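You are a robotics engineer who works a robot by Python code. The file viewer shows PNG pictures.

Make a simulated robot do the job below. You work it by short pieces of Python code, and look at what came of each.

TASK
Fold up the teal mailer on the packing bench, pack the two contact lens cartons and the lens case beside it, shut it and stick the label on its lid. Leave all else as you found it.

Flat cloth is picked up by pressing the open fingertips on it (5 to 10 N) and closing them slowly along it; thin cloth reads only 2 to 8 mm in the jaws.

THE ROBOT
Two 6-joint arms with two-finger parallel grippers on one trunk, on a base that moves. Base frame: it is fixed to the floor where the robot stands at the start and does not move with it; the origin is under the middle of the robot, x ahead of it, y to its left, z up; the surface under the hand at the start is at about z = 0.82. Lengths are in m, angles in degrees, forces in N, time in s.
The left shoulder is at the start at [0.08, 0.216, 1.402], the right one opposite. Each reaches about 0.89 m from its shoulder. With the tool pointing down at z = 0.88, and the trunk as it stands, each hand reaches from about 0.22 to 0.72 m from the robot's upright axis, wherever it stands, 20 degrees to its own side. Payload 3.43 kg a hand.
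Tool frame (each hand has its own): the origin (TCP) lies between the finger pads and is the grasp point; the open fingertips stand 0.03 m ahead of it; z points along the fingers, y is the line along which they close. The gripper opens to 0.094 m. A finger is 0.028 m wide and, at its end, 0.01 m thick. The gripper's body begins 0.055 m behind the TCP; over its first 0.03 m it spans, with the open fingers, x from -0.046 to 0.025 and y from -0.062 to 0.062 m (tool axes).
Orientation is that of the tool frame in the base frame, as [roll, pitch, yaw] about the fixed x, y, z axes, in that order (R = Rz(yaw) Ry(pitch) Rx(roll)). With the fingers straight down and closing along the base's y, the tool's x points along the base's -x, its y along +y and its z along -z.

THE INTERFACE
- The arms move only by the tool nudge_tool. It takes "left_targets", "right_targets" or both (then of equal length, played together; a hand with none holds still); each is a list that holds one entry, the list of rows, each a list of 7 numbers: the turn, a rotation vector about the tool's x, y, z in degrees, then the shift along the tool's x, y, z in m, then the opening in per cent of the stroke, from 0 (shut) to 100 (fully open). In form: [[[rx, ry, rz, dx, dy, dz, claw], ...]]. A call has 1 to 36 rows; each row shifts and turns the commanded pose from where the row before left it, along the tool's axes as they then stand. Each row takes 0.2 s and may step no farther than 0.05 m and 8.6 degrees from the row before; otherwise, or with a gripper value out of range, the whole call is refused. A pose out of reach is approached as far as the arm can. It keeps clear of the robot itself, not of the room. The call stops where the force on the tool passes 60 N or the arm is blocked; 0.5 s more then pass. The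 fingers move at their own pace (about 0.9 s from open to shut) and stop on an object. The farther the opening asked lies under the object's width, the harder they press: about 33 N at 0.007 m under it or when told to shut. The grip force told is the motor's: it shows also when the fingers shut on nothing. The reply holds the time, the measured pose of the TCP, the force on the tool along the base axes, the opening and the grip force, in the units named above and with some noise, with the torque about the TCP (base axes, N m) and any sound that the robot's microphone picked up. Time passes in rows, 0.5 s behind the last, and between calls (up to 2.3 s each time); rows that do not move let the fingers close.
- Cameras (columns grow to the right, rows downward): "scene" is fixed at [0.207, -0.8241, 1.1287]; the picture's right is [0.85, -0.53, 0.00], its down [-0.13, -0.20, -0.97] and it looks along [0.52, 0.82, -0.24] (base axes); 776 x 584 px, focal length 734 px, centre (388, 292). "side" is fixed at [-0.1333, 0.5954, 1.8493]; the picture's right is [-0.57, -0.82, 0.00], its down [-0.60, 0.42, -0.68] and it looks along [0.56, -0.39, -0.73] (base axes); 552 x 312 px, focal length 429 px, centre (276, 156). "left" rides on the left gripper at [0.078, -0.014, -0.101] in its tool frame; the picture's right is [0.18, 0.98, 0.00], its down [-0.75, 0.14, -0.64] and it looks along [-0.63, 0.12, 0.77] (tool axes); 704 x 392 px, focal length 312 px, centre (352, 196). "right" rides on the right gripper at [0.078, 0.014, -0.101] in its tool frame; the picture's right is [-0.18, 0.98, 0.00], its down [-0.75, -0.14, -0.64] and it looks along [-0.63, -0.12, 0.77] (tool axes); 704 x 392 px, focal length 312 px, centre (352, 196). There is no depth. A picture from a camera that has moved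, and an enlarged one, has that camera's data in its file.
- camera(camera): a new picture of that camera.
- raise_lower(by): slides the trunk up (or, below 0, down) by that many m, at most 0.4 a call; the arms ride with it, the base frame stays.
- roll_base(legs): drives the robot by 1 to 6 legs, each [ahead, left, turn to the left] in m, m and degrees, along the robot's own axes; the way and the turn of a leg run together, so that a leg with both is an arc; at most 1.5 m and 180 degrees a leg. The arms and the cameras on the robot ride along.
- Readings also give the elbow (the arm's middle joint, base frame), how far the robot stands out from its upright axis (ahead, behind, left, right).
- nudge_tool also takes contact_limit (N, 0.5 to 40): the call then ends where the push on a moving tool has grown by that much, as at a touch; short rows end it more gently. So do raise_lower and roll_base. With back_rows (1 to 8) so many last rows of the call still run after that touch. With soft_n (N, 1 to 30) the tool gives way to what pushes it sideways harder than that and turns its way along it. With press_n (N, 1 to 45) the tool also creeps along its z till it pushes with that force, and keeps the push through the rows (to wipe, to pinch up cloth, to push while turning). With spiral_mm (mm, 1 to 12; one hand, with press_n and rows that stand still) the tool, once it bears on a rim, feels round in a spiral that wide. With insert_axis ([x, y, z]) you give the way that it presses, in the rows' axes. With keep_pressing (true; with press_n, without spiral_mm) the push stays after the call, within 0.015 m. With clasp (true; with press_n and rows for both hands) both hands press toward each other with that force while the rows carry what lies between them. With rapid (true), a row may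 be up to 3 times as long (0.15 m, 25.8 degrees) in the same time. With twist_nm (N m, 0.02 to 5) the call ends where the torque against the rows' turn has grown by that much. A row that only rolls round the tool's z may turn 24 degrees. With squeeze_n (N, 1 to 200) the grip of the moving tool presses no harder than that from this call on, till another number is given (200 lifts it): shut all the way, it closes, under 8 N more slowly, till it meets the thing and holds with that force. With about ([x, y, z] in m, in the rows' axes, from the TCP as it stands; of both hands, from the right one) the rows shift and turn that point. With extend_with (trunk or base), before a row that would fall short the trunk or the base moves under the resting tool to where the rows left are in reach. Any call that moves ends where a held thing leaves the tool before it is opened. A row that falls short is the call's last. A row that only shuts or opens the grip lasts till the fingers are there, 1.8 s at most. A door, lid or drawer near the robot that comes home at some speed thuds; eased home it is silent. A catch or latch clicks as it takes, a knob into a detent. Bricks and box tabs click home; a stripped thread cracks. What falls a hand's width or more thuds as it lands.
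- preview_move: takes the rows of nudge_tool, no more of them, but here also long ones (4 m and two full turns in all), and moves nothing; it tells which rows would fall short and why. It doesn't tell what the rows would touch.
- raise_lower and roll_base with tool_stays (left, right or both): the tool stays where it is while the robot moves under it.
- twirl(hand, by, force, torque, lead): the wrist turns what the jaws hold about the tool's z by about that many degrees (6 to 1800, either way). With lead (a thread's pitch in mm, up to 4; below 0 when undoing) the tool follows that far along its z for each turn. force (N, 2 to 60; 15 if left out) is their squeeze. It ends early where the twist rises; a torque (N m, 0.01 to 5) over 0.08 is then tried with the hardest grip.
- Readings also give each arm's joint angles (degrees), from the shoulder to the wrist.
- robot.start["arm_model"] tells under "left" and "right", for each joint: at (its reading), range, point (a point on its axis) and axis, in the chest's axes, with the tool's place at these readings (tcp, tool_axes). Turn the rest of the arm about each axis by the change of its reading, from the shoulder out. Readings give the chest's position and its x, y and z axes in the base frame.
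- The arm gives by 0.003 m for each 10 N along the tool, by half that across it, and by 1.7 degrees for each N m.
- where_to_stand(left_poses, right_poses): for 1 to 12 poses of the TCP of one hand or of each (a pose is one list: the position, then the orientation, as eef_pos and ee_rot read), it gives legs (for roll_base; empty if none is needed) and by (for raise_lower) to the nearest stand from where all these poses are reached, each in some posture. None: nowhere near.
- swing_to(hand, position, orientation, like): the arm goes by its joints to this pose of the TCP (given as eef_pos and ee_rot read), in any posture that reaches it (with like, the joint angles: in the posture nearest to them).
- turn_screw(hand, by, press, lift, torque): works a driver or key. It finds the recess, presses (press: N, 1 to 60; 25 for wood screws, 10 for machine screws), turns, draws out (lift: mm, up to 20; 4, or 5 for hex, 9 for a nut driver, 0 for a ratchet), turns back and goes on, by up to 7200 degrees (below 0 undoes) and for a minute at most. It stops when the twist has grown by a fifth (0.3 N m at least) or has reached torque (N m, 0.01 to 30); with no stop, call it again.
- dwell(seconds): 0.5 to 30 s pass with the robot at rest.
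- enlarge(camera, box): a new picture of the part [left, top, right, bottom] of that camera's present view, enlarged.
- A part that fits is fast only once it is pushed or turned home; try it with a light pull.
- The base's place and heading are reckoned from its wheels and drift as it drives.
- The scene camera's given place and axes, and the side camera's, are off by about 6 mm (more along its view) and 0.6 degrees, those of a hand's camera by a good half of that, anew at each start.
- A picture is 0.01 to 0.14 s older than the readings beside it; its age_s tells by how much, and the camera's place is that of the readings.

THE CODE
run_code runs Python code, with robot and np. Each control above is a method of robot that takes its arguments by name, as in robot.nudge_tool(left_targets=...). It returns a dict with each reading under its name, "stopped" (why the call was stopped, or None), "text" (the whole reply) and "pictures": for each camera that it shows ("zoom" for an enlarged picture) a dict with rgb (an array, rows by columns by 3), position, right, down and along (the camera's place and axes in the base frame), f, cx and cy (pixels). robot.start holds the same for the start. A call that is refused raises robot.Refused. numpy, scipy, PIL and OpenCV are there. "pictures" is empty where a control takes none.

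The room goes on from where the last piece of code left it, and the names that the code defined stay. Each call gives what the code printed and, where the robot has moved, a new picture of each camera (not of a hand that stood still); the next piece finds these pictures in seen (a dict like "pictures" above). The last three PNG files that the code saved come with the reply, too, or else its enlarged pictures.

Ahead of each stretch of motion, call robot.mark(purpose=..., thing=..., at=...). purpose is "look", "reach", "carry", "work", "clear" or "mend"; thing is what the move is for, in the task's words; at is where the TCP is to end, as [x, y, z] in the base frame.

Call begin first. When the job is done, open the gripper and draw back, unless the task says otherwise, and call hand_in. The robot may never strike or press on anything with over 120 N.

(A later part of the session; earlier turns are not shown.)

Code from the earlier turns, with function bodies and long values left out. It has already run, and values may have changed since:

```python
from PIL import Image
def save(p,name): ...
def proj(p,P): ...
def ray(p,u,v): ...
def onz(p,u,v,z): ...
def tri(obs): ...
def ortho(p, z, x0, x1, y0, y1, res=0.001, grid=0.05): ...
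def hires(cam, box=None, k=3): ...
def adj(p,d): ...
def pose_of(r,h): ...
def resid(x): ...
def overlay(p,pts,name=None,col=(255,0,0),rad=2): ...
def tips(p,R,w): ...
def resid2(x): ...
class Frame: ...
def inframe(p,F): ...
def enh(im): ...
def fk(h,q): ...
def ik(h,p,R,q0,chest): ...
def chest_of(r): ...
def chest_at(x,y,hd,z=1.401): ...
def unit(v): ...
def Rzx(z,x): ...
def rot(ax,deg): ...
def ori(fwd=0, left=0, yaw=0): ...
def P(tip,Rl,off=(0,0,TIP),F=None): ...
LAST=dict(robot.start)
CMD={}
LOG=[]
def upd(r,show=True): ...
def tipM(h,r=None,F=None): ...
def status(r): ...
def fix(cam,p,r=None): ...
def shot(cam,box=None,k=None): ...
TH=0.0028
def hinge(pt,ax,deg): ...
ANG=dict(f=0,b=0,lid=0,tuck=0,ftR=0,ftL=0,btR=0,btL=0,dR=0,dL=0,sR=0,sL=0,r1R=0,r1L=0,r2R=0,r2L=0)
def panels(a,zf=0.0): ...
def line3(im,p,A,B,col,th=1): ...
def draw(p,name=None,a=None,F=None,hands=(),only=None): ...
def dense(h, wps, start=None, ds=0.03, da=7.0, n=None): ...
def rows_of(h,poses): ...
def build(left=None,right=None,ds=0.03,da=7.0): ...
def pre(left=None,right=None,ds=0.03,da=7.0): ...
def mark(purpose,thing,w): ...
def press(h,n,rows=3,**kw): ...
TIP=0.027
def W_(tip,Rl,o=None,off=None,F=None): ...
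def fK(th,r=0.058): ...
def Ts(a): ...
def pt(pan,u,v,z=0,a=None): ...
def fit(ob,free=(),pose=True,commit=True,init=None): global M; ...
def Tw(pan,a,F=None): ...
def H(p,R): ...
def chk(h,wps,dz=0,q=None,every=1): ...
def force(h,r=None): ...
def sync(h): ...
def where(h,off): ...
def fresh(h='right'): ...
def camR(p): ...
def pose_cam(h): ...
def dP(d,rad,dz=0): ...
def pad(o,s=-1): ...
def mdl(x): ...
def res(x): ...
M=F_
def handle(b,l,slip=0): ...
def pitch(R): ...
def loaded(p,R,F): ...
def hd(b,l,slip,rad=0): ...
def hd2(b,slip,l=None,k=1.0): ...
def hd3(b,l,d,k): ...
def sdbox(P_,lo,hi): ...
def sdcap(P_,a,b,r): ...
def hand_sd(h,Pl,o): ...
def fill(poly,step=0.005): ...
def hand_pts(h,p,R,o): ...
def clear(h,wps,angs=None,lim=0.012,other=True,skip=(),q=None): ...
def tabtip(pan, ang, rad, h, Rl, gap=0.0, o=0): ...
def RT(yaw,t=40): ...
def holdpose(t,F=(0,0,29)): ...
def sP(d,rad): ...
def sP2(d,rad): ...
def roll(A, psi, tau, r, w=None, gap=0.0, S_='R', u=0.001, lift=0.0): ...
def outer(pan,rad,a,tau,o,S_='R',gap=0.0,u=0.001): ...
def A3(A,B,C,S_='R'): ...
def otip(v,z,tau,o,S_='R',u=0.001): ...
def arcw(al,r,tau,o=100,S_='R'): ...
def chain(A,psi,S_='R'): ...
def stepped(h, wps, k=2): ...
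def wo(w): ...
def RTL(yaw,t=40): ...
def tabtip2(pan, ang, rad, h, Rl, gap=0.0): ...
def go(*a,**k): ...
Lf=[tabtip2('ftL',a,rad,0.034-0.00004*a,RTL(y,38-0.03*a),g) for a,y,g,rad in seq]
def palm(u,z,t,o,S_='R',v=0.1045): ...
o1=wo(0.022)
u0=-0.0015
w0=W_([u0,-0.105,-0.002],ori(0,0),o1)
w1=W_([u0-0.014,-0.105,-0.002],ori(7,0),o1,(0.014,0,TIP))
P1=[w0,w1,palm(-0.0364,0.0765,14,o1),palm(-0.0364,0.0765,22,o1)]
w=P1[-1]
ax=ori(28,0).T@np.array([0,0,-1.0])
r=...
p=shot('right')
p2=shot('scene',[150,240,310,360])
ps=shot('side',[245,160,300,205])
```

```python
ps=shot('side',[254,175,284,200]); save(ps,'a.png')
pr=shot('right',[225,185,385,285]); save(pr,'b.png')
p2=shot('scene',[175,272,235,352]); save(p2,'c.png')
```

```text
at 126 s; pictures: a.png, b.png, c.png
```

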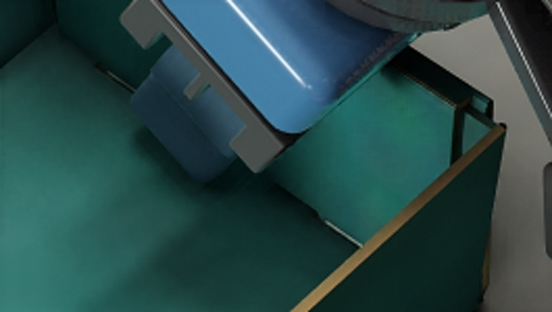

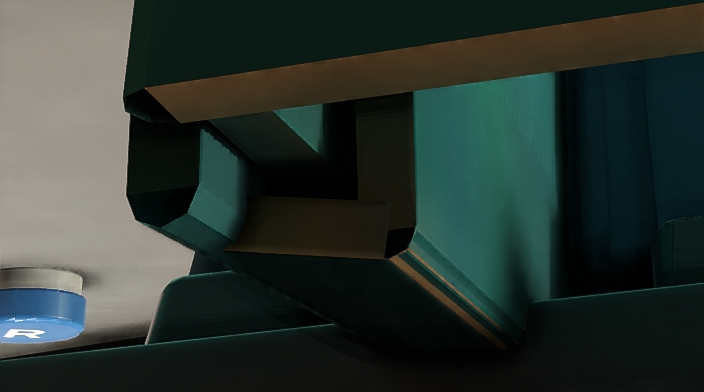

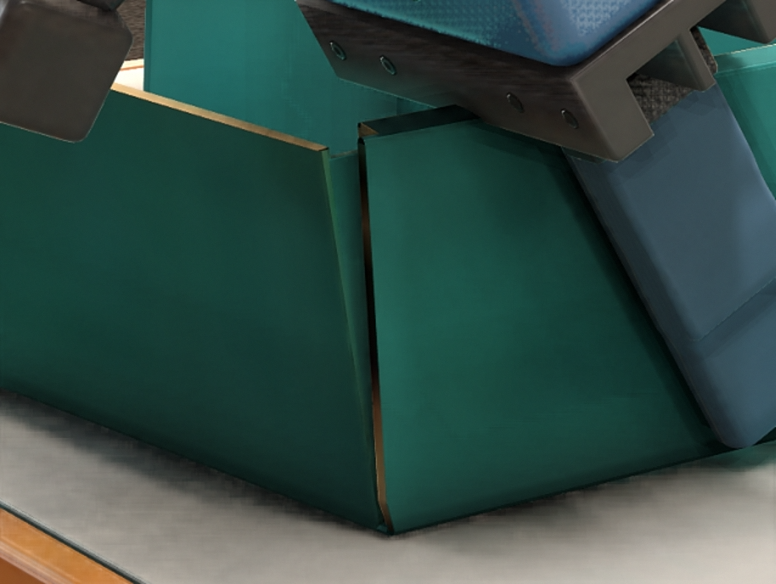

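```python
ps0=shot('side',[262,186,284,200])
ax=CMD['right'][1].T@np.array([0,0,-1.0])
r=press('right',36,rows=5,insert_axis=[round(float(x),4) for x in ax],squeeze_n=200)
print([l for l in r['text'].split('\n') if not l.startswith(('left','chest'))])
ps=shot('side',[262,186,284,200]); Image.fromarray(np.vstack([ps0['rgb'],ps['rgb']]).astype(np.uint8)).save('a.png')
pr=shot('right',[225,185,385,285]); save(pr,'b.png')
p2=shot('scene',[150,240,310,360]); save(p2,'c.png')
```

```text
t 127.7 stopped: None
  left tipM [-94.4 162.9  25.6] rot [179.5, 38.1, 111.9] F(M) [ 0.4  0.5 -0.6] w 0.0001 g 25.4 q [  29   -5    0   91   36 -100 -109]
  right tipM [  25.1 -101.4    7.3] rot [-179.9, 26.7, -166.3] F(M) [-0.3 -5.1 36.1] w 0.0131 g 33.0 q [-30   0   0  87 -15 -65  35]
  >> right joints allow a turn about the tool's z of: [130.0, -210.0]
['time: 127.7', 'right_eef_pos: [0.5682, 0.1477, 0.8567]', 'right_ee_rot: [-179.9, 26.7, -166.3]', 'right_wrist_force: [0.8, -5.0, 36.1]', 'right_mean force: [1.7, -4.88, 36.47]', 'right_ft_torque: [-0.64, 2.24, 0.4]', 'right_width: 0.0131', 'right_finger_force: 33.0', 'right_joint angles: [-30.0, 0.4, 0.0, 86.9, -14.7, -64.8, 34.7]', 'right_elbow: [0.2548, -0.0987, 1.0909]', "right joints allow a turn about the tool's z of: [130.0, -210.0]", 'trunk travel left (down, up): [-0.785, 0.055]', 'robot x, y, heading: [0.0963, 0.0636, 14.9]', 'stands out: [0.504, 0.397, 0.434, 0.374]']
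at 128 s; pictures: scene, side, a.png, b.png, c.png
```

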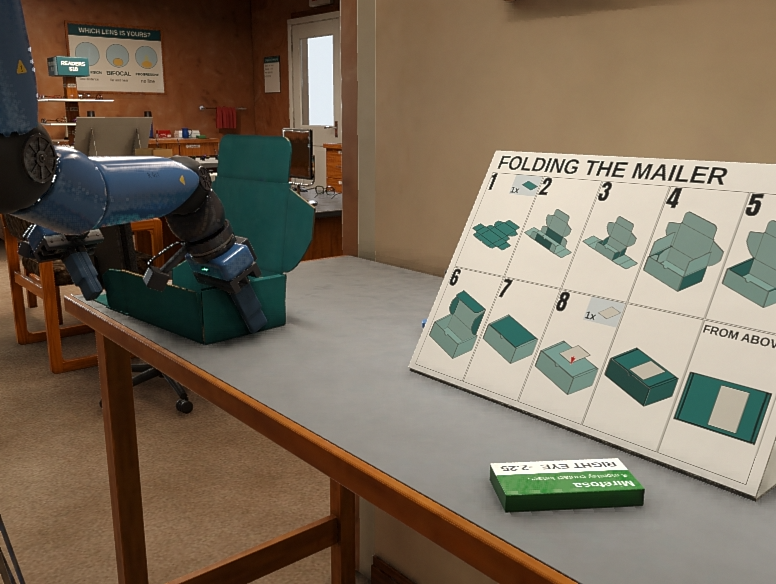

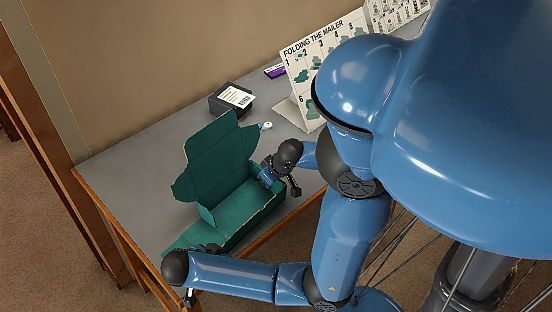

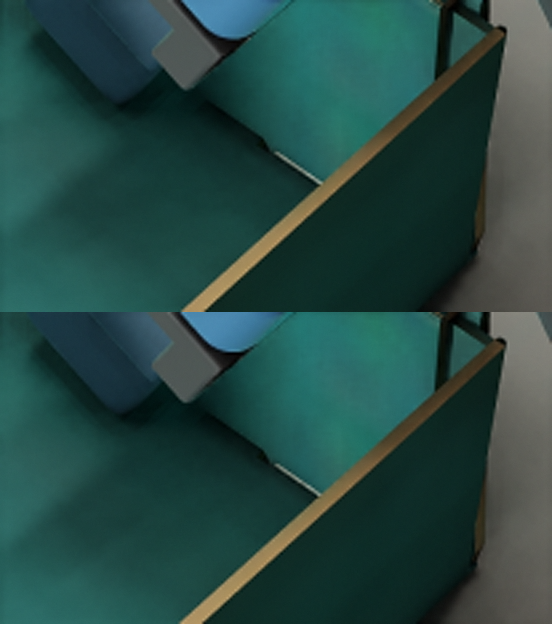

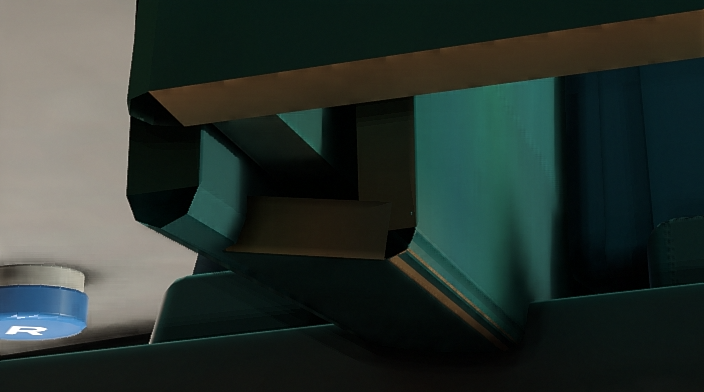

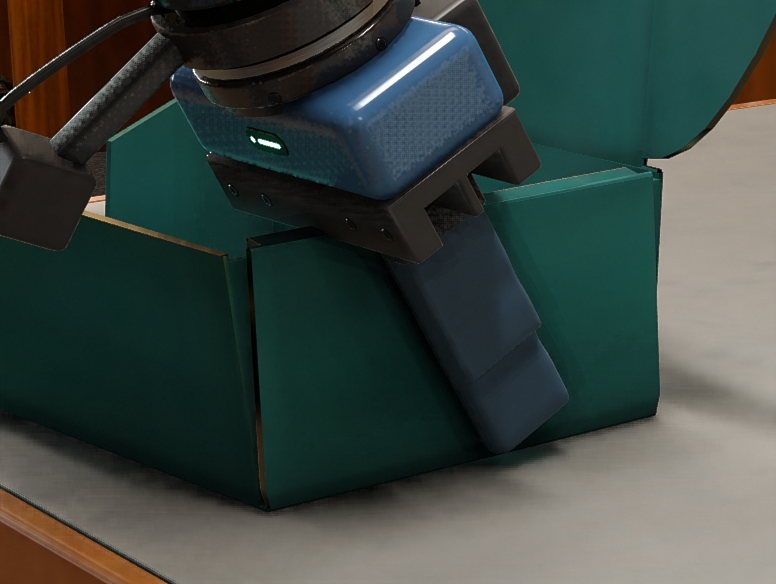

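```python
print(where('right',(0.025,0,-0.055)))
pm,Rm=pose_of(LAST,'right')
w=W_(M.l(pm+Rm@[0.025,0,-0.055])+[0,0,0.009],M.R.T@Rm,wo(0.022),(0.025,0,-0.055))
c=CMD['right']
mark('work','mailer right side wall',w)
r=go(None,[(c[0],c[1],wo(0.022)),(c[0],c[1],wo(0.022)),(c[0],c[1],wo(0.022)),w,w],ds=0.008,allow=True)
print([l for l in r['text'].split('\n') if not l.startswith(('left','chest'))])
ps=shot('side',[254,175,284,200]); save(ps,'a.png')
pr=shot('right',[195,110,435,285]); save(pr,'b.png')
p2=shot('scene',[150,240,310,360]); save(p2,'c.png')
```

```text
[ -34.1 -101.9   69.3]
right err mm [-7.4 -3.5 -0.4] deg 3.1
t 129.7 stopped: None
  left tipM [-93.3 163.3  24.8] rot [179.7, 38.1, 112.1] F(M) [ 0.3  0.5 -1.1] w 0.0001 g 25.9 q [  29   -5    0   91   36 -100 -109]
  right tipM [  19.  -105.    16.5] rot [180.0, 29.7, -166.9] F(M) [ 0.3 -0.9 -0.1] w 0.0213 g 0.1 q [-31  -2   0  90 -17 -64  37]
  >> right joints allow a turn about the tool's z of: [130.0, -210.0]
['time: 129.7', 'right_eef_pos: [0.5618, 0.1426, 0.8653]', 'right_ee_rot: [180.0, 29.7, -166.9]', 'right_wrist_force: [0.5, -0.8, -0.1]', 'right_ft_torque: [0.02, 0.03, -0.02]', 'right_width: 0.0213', 'right_finger_force: 0.1', 'right_joint angles: [-31.1, -2.1, 0.0, 90.4, -17.4, -63.7, 37.1]', 'right_elbow: [0.2429, -0.1074, 1.0913]', "right joints allow a turn about the tool's z of: [130.0, -210.0]", 'trunk travel left (down, up): [-0.785, 0.055]', 'robot x, y, heading: [0.0962, 0.0635, 14.9]', 'stands out: [0.5, 0.397, 0.434, 0.374]']
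at 130 s; pictures: scene, right, side, a.png, b.png, c.png
```

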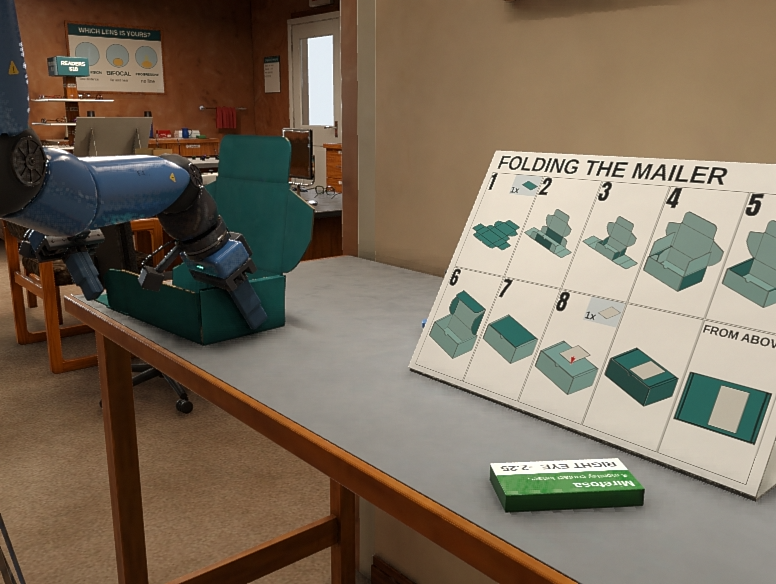

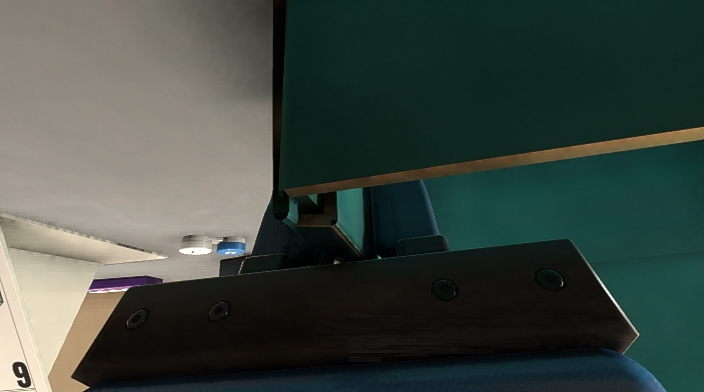

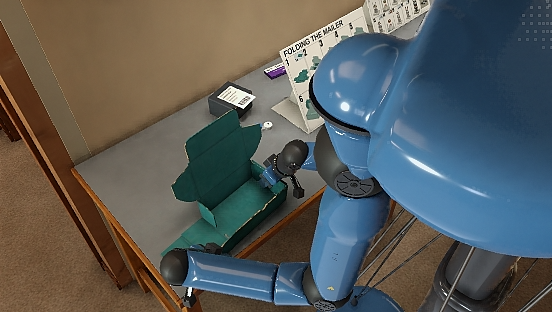

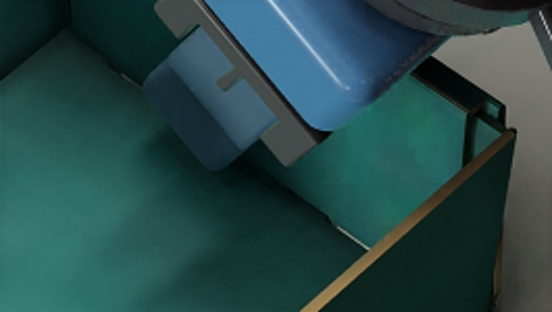

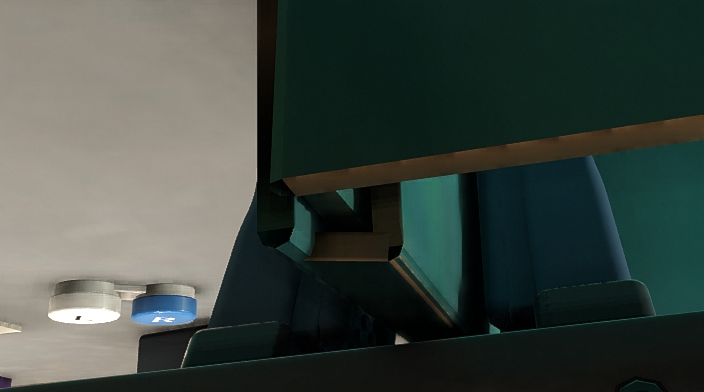

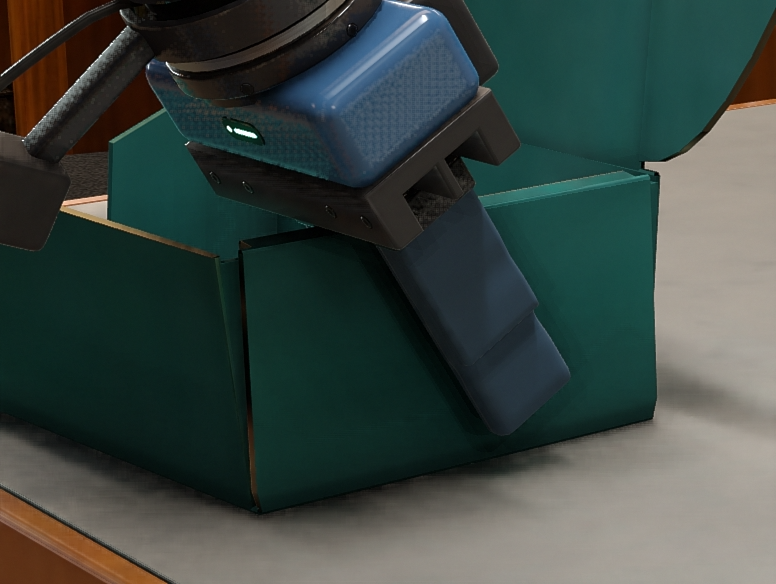

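```python
p2w=shot('scene',[60,120,340,360],3)
ob=[(ps,'r2R',(-0.066,-0.189,-TH),(468,114)),(ps,'r2R',(-0.024,-0.2655,-TH),(337,226)),
(p2,'sR',(-0.0698,-0.183,-TH),(243,250)),(p2,'sR',(-0.0698,-0.1075,-TH),(261,507)),(p2,'sR',(0.0698,-0.183,-TH),(651,177)),(p2,'sR',(0.0698,-0.1075,-TH),(655,413)),
(p2,'r2R',(0.066,-0.189,-TH),(620,171)),
(p2,'f',(-0.143,-0.1045,0),(219,256)),(p2,'b',(0.1435,-0.1045,-TH),(659,174)),(p2,'btL',(0.1255,0.169,0),(166,108))]
F,a=fit(ob,free=['sR','r1R','r2R','f','b','btL'],init=dict(r1R=80,r2R=100),commit=False)
print(pt('r2R',-0.036,-0.2655,-TH/2,a)*1000, pt('r2R',0,-0.189,-TH/2,a)*1000, tipM('right',F=F)*1000)
draw(pr,'a.png',a,F,only=['r2R','r1R','sR','slotR-1','slotR1','f'],hands=['right']); draw(ps,'b.png',a,F,only=['r2R','r1R','sR','slotR-1','slotR1','f'])
draw(p2w,'c.png',a,F)
```

```text
pose [0.5376 0.2479 0.8253] 13.77 shift [5.7 3.  0. ] {'sR': 87.9, 'r1R': 82.9, 'r2R': 100.1, 'f': 85.2, 'b': 74.0, 'btL': 100.7}
res mm [-0.7  0.1 -0.7 -0.8  0.6  0.8 -1.7  1.2 -0.6  0.2 -1.3  0.5  0.4  0.3  0.   0.1  9.5  1.  -0.2  2.8]
[ -36.         -105.52077033   -1.4810964 ] [   0.         -104.28905206   75.00898708] [  11.86947555 -108.16586598   16.52658513]
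at 130 s; pictures: a.png, b.png, c.png
```

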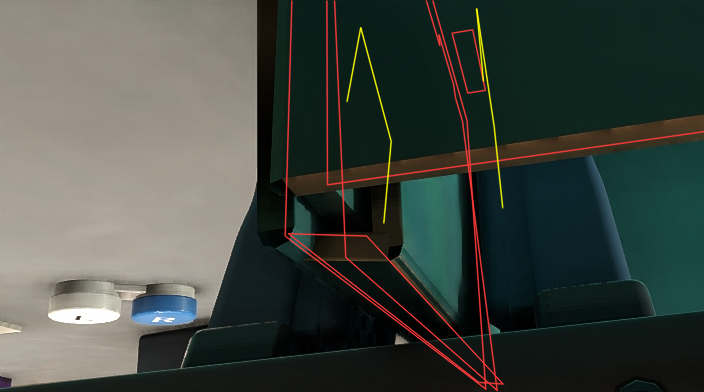

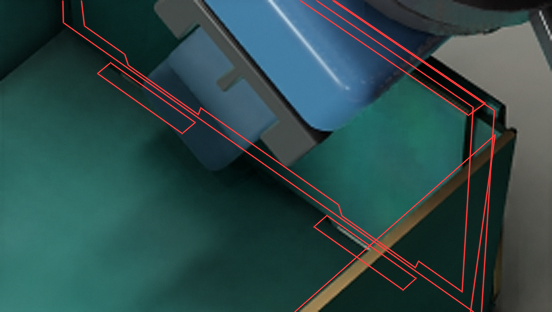

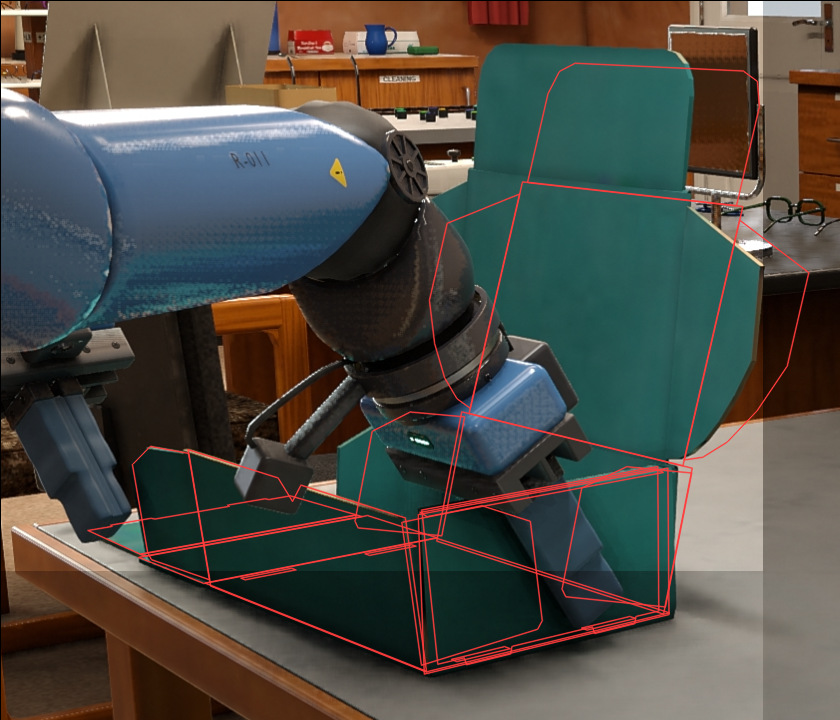

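```python
def desc(r,h):
    p,R=pose_of(r,h); Rl=M.R.T@R
    return '%s tip %s z %s y %s w %.3f F %s'%(h[0],np.round(M.l(p+R@[0,0,TIP])*1000).astype(int),np.round(Rl[:,2],2),np.round(Rl[:,1],2),r[h+'_width'],np.round(np.array(r[h+'_wrist_force'])@M.R).astype(int))
for r in LOG:
    if 'left_eef_pos' in r and 'right_eef_pos' in r and r['time']>40: print(r['time'],desc(r,'left'),'|',desc(r,'right'))
print()
for w in Lf: 
    Rl=M.R.T@w[1]; print(np.round(M.l(w[0]+w[1]@[0,0,TIP])*1000).astype(int),np.round(Rl[:,2],2),np.round(Rl[:,1],2),w[2])
```

```text
40.8 l tip [-20  58   7] z [ 0.47 -0.02 -0.88] y [0.06 1.   0.  ] w 0.039 F [-7  2 28] | r tip [  28 -108  135] z [ 0.78  0.22 -0.59] y [-0.25  0.97  0.03] w 0.007 F [ 5 -4 -1]
42.3 l tip [-20  58   7] z [ 0.47 -0.03 -0.88] y [0.06 1.   0.  ] w 0.039 F [-5  3 26] | r tip [ -41 -107   84] z [ 0.94  0.17 -0.29] y [-0.22  0.97 -0.12] w 0.007 F [ 3 -3  4]
46.2 l tip [-19  57   7] z [ 0.47 -0.03 -0.88] y [ 0.06  1.   -0.  ] w 0.039 F [-4 -2 25] | r tip [  46 -140  127] z [-0.03  0.7  -0.71] y [-0.96 -0.21 -0.17] w 0.007 F [ 0 10  3]
50.0 l tip [-19  57   7] z [ 0.47 -0.03 -0.88] y [ 0.06  1.   -0.  ] w 0.039 F [-5 -1 26] | r tip [  64 -175  122] z [-0.03  0.7  -0.71] y [-0.97 -0.2  -0.15] w 0.045 F [ 0 -1  0]
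52.5 l tip [-19  57   7] z [ 0.47 -0.03 -0.88] y [ 0.06  1.   -0.  ] w 0.039 F [-6 -1 26] | r tip [  64 -176  121] z [-0.03  0.7  -0.71] y [-0.97 -0.2  -0.15] w 0.045 F [-1  1  0]
54.5 l tip [-17  56   5] z [ 0.28 -0.02 -0.96] y [ 0.05  1.   -0.  ] w 0.039 F [ 0 -1 26] | r tip [  94 -165   25] z [-0.11  0.64 -0.76] y [-0.99 -0.17  0.  ] w 0.000 F [0 0 0]
57.2 l tip [-17  56   5] z [ 0.28 -0.01 -0.96] y [ 0.05  1.   -0.  ] w 0.039 F [ 0 -1 26] | r tip [ 27 -82  27] z [ 0.26  0.5  -0.82] y [-0.88  0.47  0.01] w 0.000 F [ 1 -1 -1]
60.0 l tip [-17  56   5] z [ 0.28 -0.02 -0.96] y [ 0.05  1.   -0.  ] w 0.039 F [ 1 -2 26] | r tip [ -99 -162   22] z [ 0.11  0.61 -0.79] y [-0.98  0.18 -0.  ] w 0.000 F [ 0  1 -1]
62.4 l tip [-17  56   5] z [ 0.28 -0.01 -0.96] y [ 0.05  1.   -0.  ] w 0.039 F [-1 -1 26] | r tip [-27 -85  20] z [-0.09  0.55 -0.83] y [-0.99 -0.16  0.  ] w 0.000 F [ 0 -1  0]
66.2 l tip [-17  56   5] z [ 0.28 -0.02 -0.96] y [ 0.05  1.   -0.  ] w 0.039 F [ 0 -1 26] | r tip [  -3 -228   17] z [-0.    0.05 -1.  ] y [0.01 1.   0.05] w 0.090 F [0 1 1]
67.3 l tip [-17  56   5] z [ 0.28 -0.02 -0.96] y [ 0.05  1.   -0.  ] w 0.039 F [ 1 -1 25] | r tip [  -1 -224   -1] z [-0.    0.04 -1.  ] y [0.01 1.   0.04] w 0.090 F [-2  0  4]
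69.6 l tip [-18  56   5] z [ 0.28 -0.02 -0.96] y [ 0.05  1.   -0.  ] w 0.039 F [ 2  1 24] | r tip [  -1 -182   70] z [ 0.01  0.16 -0.99] y [0.02 0.99 0.16] w 0.091 F [ -1 -12  18]
71.1 l tip [-17  57   5] z [ 0.28 -0.02 -0.96] y [ 0.05  1.   -0.  ] w 0.039 F [ 1 -1 25] | r tip [   1 -135   78] z [ 0.    0.18 -0.98] y [0.01 0.98 0.18] w 0.090 F [2 1 9]
73.3 l tip [-17  57   5] z [ 0.27 -0.01 -0.96] y [ 0.05  1.   -0.  ] w 0.039 F [-1  0 27] | r tip [   0 -251   59] z [ 0.01  0.55 -0.83] y [0.01 0.83 0.55] w 0.000 F [0 0 0]
76.4 l tip [-17  57   5] z [ 0.27 -0.01 -0.96] y [ 0.05  1.   -0.  ] w 0.039 F [-1  1 27] | r tip [   0 -147   68] z [ 0.    0.42 -0.91] y [0.02 0.91 0.42] w 0.071 F [ 2 -1  0]
77.7 l tip [-17  57   5] z [ 0.27 -0.01 -0.96] y [ 0.05  1.   -0.  ] w 0.039 F [ 0  1 26] | r tip [ -1 -95 106] z [ 0.01  0.56 -0.83] y [0.01 0.83 0.56] w 0.094 F [ 1 -1  0]
79.9 l tip [-17  57   5] z [ 0.27 -0.01 -0.96] y [ 0.05  1.   -0.  ] w 0.039 F [-1  0 26] | r tip [   1 -163   42] z [ 0.01  0.67 -0.74] y [0.   0.74 0.67] w 0.094 F [-1  0  0]
82.4 l tip [-17  57   5] z [ 0.27 -0.01 -0.96] y [ 0.05  1.   -0.  ] w 0.039 F [-1  1 27] | r tip [  0 -85  91] z [ 0.    0.67 -0.75] y [0.01 0.75 0.67] w 0.094 F [-1 -1  0]
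86.6 l tip [-17  57   5] z [ 0.27 -0.01 -0.96] y [ 0.05  1.   -0.  ] w 0.039 F [ 1 -1 26] | r tip [  1 -92  47] z [ 0.    0.18 -0.98] y [0.01 0.98 0.18] w 0.046 F [-1  2  3]
88.3 l tip [-17  57   5] z [ 0.28 -0.02 -0.96] y [ 0.05  1.   -0.  ] w 0.039 F [ 3 -4 25] | r tip [  1 -94  43] z [ 0.01  0.09 -1.  ] y [0.01 1.   0.09] w 0.038 F [-4 12 28]
90.5 l tip [-17  57   5] z [ 0.28 -0.02 -0.96] y [ 0.05  1.   -0.  ] w 0.039 F [ 0  0 26] | r tip [  1 -94  43] z [ 0.01  0.09 -1.  ] y [0.01 1.   0.09] w 0.036 F [2 0 8]
94.3 l tip [ 95 157  23] z [-0.03 -0.56 -0.83] y [ 1.   -0.03 -0.01] w 0.000 F [2 3 6] | r tip [  1 -95  38] z [ 0.    0.08 -1.  ] y [0.02 1.   0.08] w 0.036 F [ 0 -3  6]
95.0 l tip [ 98 158  23] z [-0.07 -0.54 -0.84] y [ 0.99 -0.12 -0.01] w 0.000 F [1 6 3] | r tip [  1 -95  38] z [ 0.    0.08 -1.  ] y [0.02 1.   0.08] w 0.036 F [ 0 -3  7]
95.9 l tip [ 96 168  22] z [-0.06 -0.56 -0.83] y [ 1.   -0.1  -0.01] w 0.000 F [0 0 1] | r tip [  1 -95  39] z [ 0.    0.08 -1.  ] y [0.02 1.   0.08] w 0.036 F [-1 -1  5]
98.3 l tip [29 73 23] z [ 0.25 -0.5  -0.83] y [ 0.89  0.46 -0.01] w 0.000 F [-2  1  0] | r tip [  1 -95  37] z [ 0.    0.08 -1.  ] y [0.02 1.   0.08] w 0.035 F [ 0 -1  4]
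99.7 l tip [ 14 131  36] z [ 0.15 -0.59 -0.79] y [0.97 0.24 0.01] w 0.000 F [1 0 1] | r tip [  1 -95  36] z [-0.    0.09 -1.  ] y [0.02 1.   0.09] w 0.035 F [-1  1  3]
103.3 l tip [-29  77  24] z [-0.1  -0.55 -0.83] y [ 0.98 -0.18 -0.  ] w 0.000 F [0 1 0] | r tip [  1 -94  37] z [ 0.    0.09 -1.  ] y [0.02 1.   0.09] w 0.035 F [ 1 -1  1]
104.5 l tip [-29  77  25] z [-0.1  -0.55 -0.83] y [ 0.98 -0.18 -0.  ] w 0.000 F [-1  0  0] | r tip [  1 -97  33] z [ 0.    0.07 -1.  ] y [0.01 1.   0.07] w 0.030 F [-2 -2  9]
107.5 l tip [-93 163  25] z [ 0.1  -0.61 -0.79] y [0.99 0.16 0.  ] w 0.000 F [0 0 0] | r tip [  0 -98  31] z [ 0.    0.07 -1.  ] y [0.01 1.   0.07] w 0.028 F [0 0 1]
109.8 l tip [-93 163  25] z [ 0.1  -0.61 -0.79] y [0.99 0.16 0.  ] w 0.000 F [1 0 0] | r tip [   2 -102   30] z [ 0.    0.06 -1.  ] y [0.   1.   0.06] w 0.023 F [0 0 0]
111.9 l tip [-94 163  24] z [ 0.1  -0.61 -0.79] y [0.99 0.16 0.01] w 0.000 F [-1  0 -1] | r tip [   1 -105   24] z [ 0.01 -0.   -1.  ] y [ 0.  1. -0.] w 0.013 F [-2  3  9]
113.8 l tip [-96 163  23] z [ 0.11 -0.61 -0.79] y [0.99 0.16 0.01] w 0.000 F [0 1 0] | r tip [   2 -105   25] z [ 0.02 -0.   -1.  ] y [ 0.  1. -0.] w 0.012 F [-4 -3 38]
115.4 l tip [-95 163  25] z [ 0.1  -0.61 -0.79] y [0.99 0.16 0.01] w 0.000 F [-1  0  1] | r tip [   2 -105    0] z [ 0.02 -0.   -1.  ] y [0. 1. 0.] w 0.013 F [ 0 -2 31]
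117.2 l tip [-92 163  23] z [ 0.1  -0.61 -0.79] y [0.99 0.16 0.  ] w 0.000 F [ 0  1 -1] | r tip [  -2 -106    4] z [-0.01  0.   -1.  ] y [ 0.  1. -0.] w 0.021 F [ 1 -1 -1]
118.9 l tip [-92 163  24] z [ 0.1  -0.61 -0.79] y [0.99 0.16 0.  ] w 0.000 F [1 1 0] | r tip [  18 -103    9] z [ 0.37 -0.   -0.93] y [0. 1. 0.] w 0.021 F [-1  0  1]
121.0 l tip [-92 163  23] z [ 0.1  -0.61 -0.79] y [0.99 0.16 0.  ] w 0.000 F [0 0 0] | r tip [  18 -104   10] z [ 0.36 -0.   -0.93] y [-0.  1. -0.] w 0.013 F [0 0 0]
122.4 l tip [-95 163  26] z [ 0.1  -0.61 -0.79] y [0.99 0.16 0.01] w 0.000 F [ 0 -1 -1] | r tip [  19 -104    6] z [ 0.37  0.   -0.93] y [-0.  1.  0.] w 0.013 F [-1 -5 34]
124.5 l tip [-95 163  26] z [ 0.1  -0.61 -0.79] y [0.99 0.16 0.01] w 0.000 F [-1  0 -1] | r tip [  25 -101    7] z [ 0.44  0.01 -0.9 ] y [-0.02  1.    0.01] w 0.013 F [ 1 -8 44]
127.7 l tip [-94 163  26] z [ 0.1  -0.61 -0.79] y [0.99 0.16 0.01] w 0.000 F [ 0  1 -1] | r tip [  25 -101    7] z [ 0.45  0.   -0.89] y [-0.01  1.   -0.  ] w 0.013 F [ 0 -5 36]
129.7 l tip [-93 163  25] z [ 0.1  -0.61 -0.79] y [0.99 0.16 0.  ] w 0.000 F [ 0  1 -1] | r tip [  19 -105   17] z [ 0.5   0.   -0.87] y [-0.  1.  0.] w 0.021 F [ 0 -1  0]

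[-93 165  23] [ 0.1  -0.61 -0.79] [0.99 0.17 0.  ] 0
[-79 164  25] [ 0.1  -0.6  -0.79] [0.99 0.17 0.  ] 0
[-67 160  26] [ 0.1  -0.6  -0.79] [0.99 0.17 0.  ] 0
[-55 152  27] [ 0.09 -0.59 -0.8 ] [0.99 0.15 0.  ] 0
[-47 143  28] [ 0.07 -0.59 -0.8 ] [0.99 0.12 0.  ] 0
[-40 133  28] [ 0.04 -0.59 -0.81] [1.   0.06 0.  ] 0
[-32 122  28] [ 0.01 -0.58 -0.81] [1.   0.01 0.  ] 0
[-24 109  28] [-0.02 -0.58 -0.82] [ 1.   -0.04  0.  ] 0
[-21  98  27] [-0.05 -0.57 -0.82] [ 1.   -0.09  0.  ] 0
[-23  87  26] [-0.08 -0.56 -0.83] [ 0.99 -0.14  0.  ] 0
[-29  78  24] [-0.1  -0.55 -0.83] [ 0.98 -0.18  0.  ] 0
at 130 s; pictures: none, as the robot has not moved
```

```python
ob=ob[:-1]
F,a=fit(ob,free=['sR','r1R','r2R','f','b'],init=dict(r1R=80,r2R=100),commit=True)
CMD['right']=pose_of(LAST,'right'); print(tipM('right')*1000)
oh=wo(0.040)
P2=[W_([0.008,-0.105,0.028],ori(22,0),oh),W_([0.0,-0.102,0.055],ori(10,0),oh)]
mark('clear','mailer right side wall',P2[-1])
r=go(None,P2,allow=True)
pr=shot('right'); save(pr,'a.png')
ps=shot('side',[245,160,300,205]); save(ps,'b.png')
p2=shot('scene',[60,120,340,360],3); draw(p2,'c.png')
```

```text
pose [0.5378 0.246  0.8253] 13.8 shift [5.6 1.2 0. ] {'sR': 89.3, 'r1R': 81.8, 'r2R': 99.8, 'f': 84.5, 'b': 84.3}
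res mm [-0.5  0.1 -0.6 -0.7  0.6  0.8 -0.8  1.6 -0.7  0.1 -0.3  0.9  0.3  0.3  0.1  0.7  0.   0.5]
[  11.98017779 -106.33053506   16.52658513]
right err mm [ 0.4  2.8 -1.8] deg 0.2
t 131.0 stopped: None
  left tipM [-96.8 162.9  23.8] rot [179.7, 38.1, 112.1] F(M) [ 0.  -0.3 -0.3] w 0.0001 g 25.8 q [  29   -5    0   91   36 -100 -109]
  right tipM [  0.3 -99.1  53.2] rot [179.9, 9.8, -166.3] F(M) [-0.1  0.2 -0.1] w 0.039 g 0.1 q [-27   6   0  92  -4 -90  28]
  >> right joints allow a turn about the tool's z of: [140.0, -200.0]
at 131 s; pictures: scene, right, side, a.png, b.png, c.png
```

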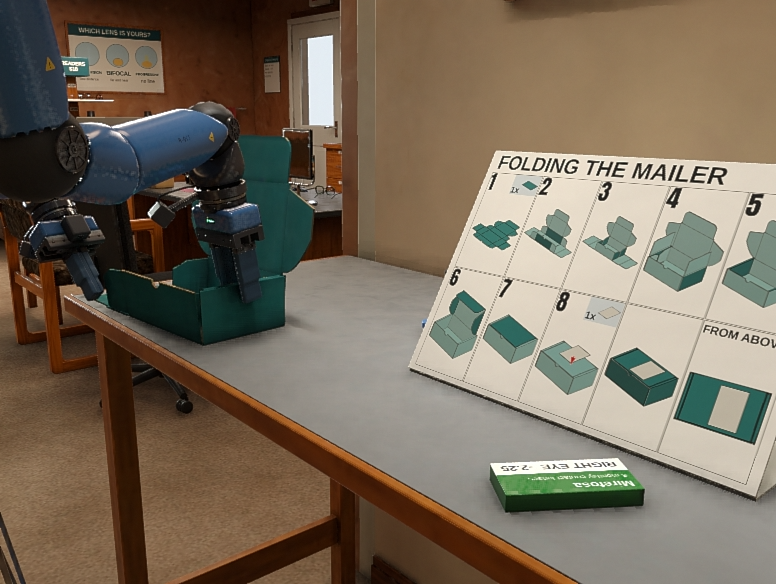

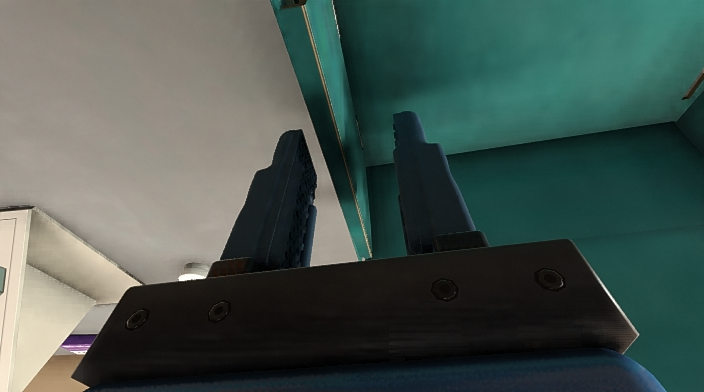

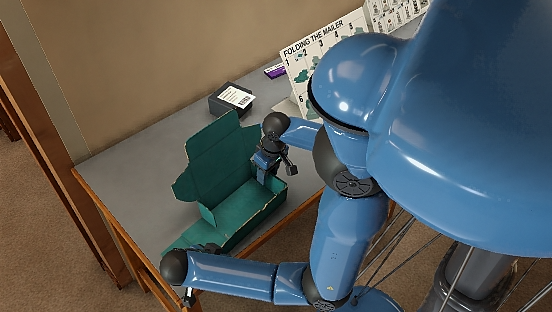

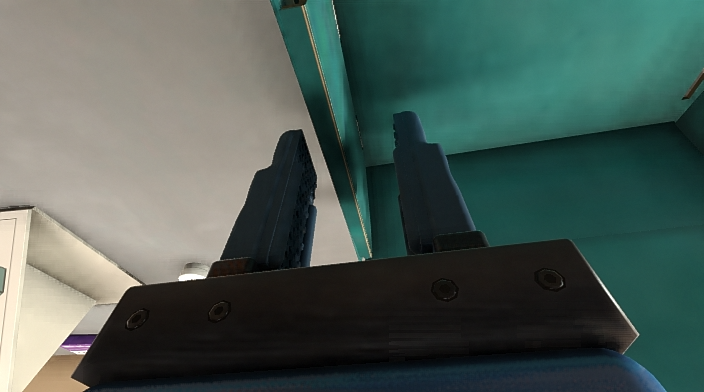

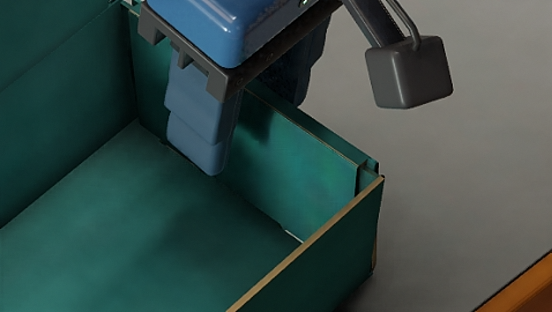

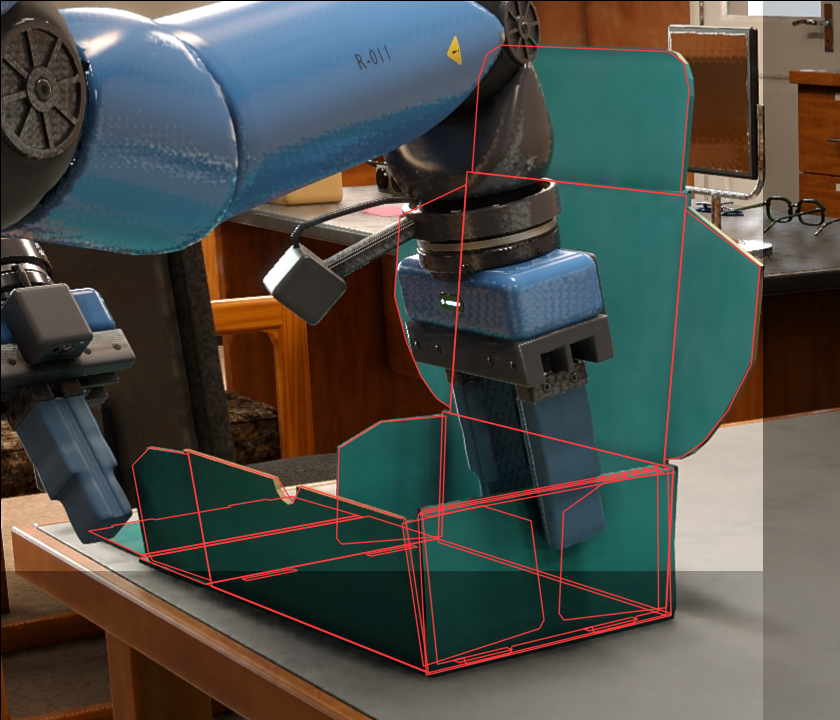

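```python
pz=shot('right',[270,0,420,180],4); save(pz,'a.png')
pz2=shot('right',[604,50,704,150],4); save(pz2,'b.png')
draw(pr,'c.png')
```

```text
at 131 s; pictures: a.png, b.png, c.png
```

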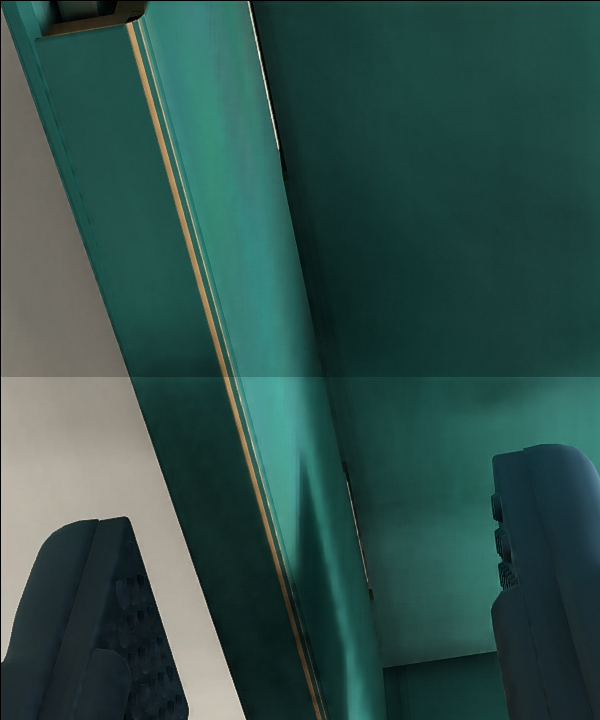

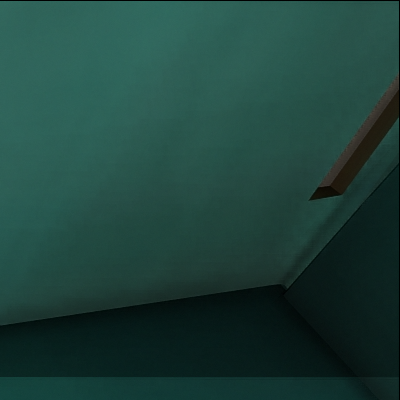

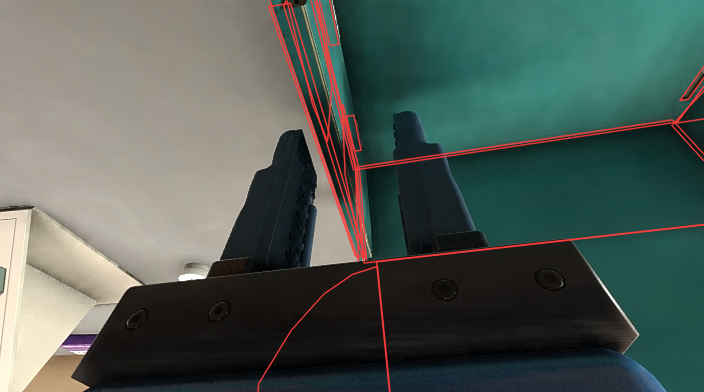

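```python
Mold=Frame([0.5337,0.2404],12.7,0.8253)
def remap(wps,F0,F1=None):
    F1=F1 or M
    return [(F1.w(F0.l(w[0])),F1.R@F0.R.T@w[1],w[2]) for w in wps]
Lf2=remap(Lf,Mold)
hold=W_([-0.014,-0.045,0.003],ori(10,0),oh)
P3=[W_([-0.004,-0.098,0.080],ori(10,0),oh),W_([-0.008,-0.085,0.092],ori(10,0),oh),W_([-0.012,-0.058,0.086],ori(10,0),oh),W_([-0.014,-0.046,0.06],ori(10,0),oh),hold]
clear('right',P3)
print()
angs=[dict(ftL=a) for a in [0,10,22,35,48,62,78,95,110,123,136]]
clear('left',Lf2,angs,other=(hold[0],hold[1],oh))
pre(None,P3)
```

```text
0 q [-27   6   0  97  -5 -94  28]  low 85 fing-sR 10, fing-r1R 10
1 q [-29   7   0  99  -5 -97  29]  low 97 
2 q [-33   8   0  95  -6 -95  33]  low 91 
3 q [-34   9   0  90  -6 -91  35]  low 65 
4 q [-35   9   0  79  -6 -80  36]  low 8 fing-base 2, body-ftR 11, body-sR 12, body-r1R 6, body-r2R 6

0 q [  29   -5    0   91   36  -99 -109]  low 21 fing-ftL 9
1 q [  28   -3    0   89   36  -99 -107]  low 23 fing-ftL 6
2 q [  26   -2    0   88   36  -98 -105]  low 25 fing-ftL 4
3 q [  24    0    0   87   36  -97 -104]  low 26 fing-ftL 3
4 q [  21    1    0   86   35  -97 -104]  low 27 fing-ftL 1
5 q [  19    3    0   85   35  -97 -105]  low 27 fing-ftL -0
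6 q [  16    4    0   83   34  -97 -105]  low 27 fing-ftL 0
7 q [  14    6    0   81   34  -97 -106]  low 27 fing-ftL 1
8 q [  12    7    0   80   33  -97 -106]  low 26 fing-ftL 1
9 q [  10    7    0   79   33  -98 -107]  low 25 fing-ftL 0
10 q [   8    7    0   80   32  -98 -108]  low 24 fing-ftL -0
6 rows: every row is in reach
at 131 s; pictures: scene, side
```

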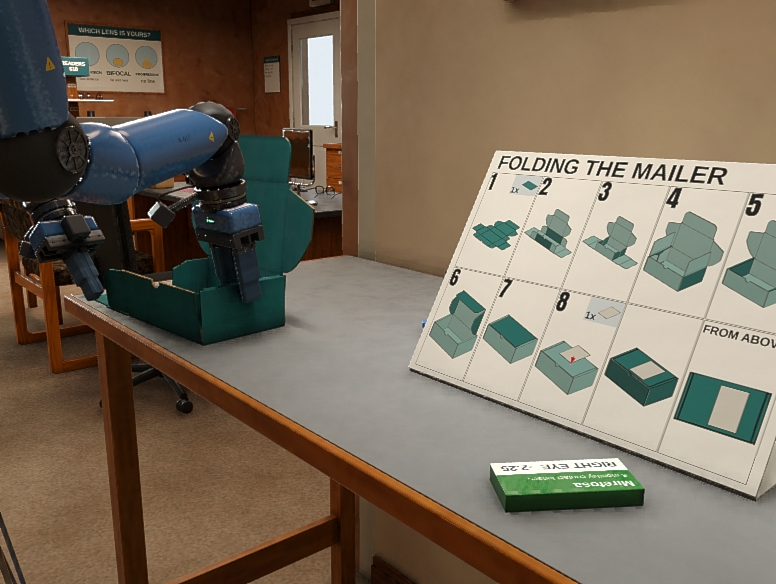

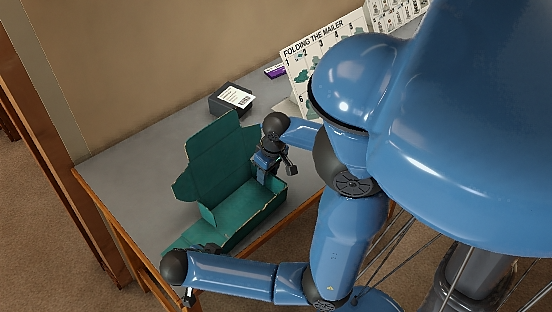

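```python
mark('reach','mailer floor (hold down)',hold)
r=go(None,P3,ds=0.03)
r=press('right',24,rows=3,keep_pressing=True)
CMD['left']=pose_of(LAST,'left')
mark('work','mailer front-left corner tab',Lf2[-1])
r=go(Lf2[1:],None,ds=0.016,da=8)
save(shot('left'),'a.png')
ps=shot('side',[150,100,330,280],4); draw(ps,'b.png',dict(ANG,ftL=136))
```

```text
right err mm [ 3.1 -0.3  3. ] deg 0.2
t 132.6 stopped: None
  left tipM [-97.  162.8  23.7] rot [179.7, 38.1, 112.1] F(M) [ 0.8 -0.1  0. ] w 0.0001 g 25.7 q [  29   -5    0   91   36 -100 -109]
  right tipM [-10.9 -45.3   6. ] rot [180.0, 9.9, -166.4] F(M) [0.4 0.3 0.3] w 0.039 g 0.0 q [-34  10   0  79  -6 -81  36]
  >> right joints allow a turn about the tool's z of: [130.0, -200.0]
t 133.3 stopped: None
  left tipM [-98.6 163.   24. ] rot [179.5, 38.1, 112.0] F(M) [-0.8  0.7  1.2] w 0.0001 g 25.7 q [  29   -5    0   91   36 -100 -109]
  right tipM [-10.2 -46.1   3.4] rot [180.0, 9.9, -166.3] F(M) [-5.3 -4.  20.1] w 0.039 g 0.1 q [-34  10   0  77  -6 -80  36]
  >> right joints allow a turn about the tool's z of: [130.0, -200.0]
left err mm [0.9 2.  0.5] deg 0.1
t 136.0 stopped: None
  left tipM [-28.8  82.9  25. ] rot [-180.0, 33.9, 93.7] F(M) [ 1.2  1.6 -0.7] w 0.0001 g 25.7 q [   8    8    0   79   32  -98 -108]
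  right tipM [-10.1 -46.    3.3] rot [180.0, 9.6, -166.5] F(M) [-6.  -4.7 23.4] w 0.039 g 0.0 q [-34  11   0  77  -6 -80  36]
  >> left joints allow a turn about the tool's z of: [60.0, -280.0]
at 136 s; pictures: scene, right, left, side, a.png, b.png
```

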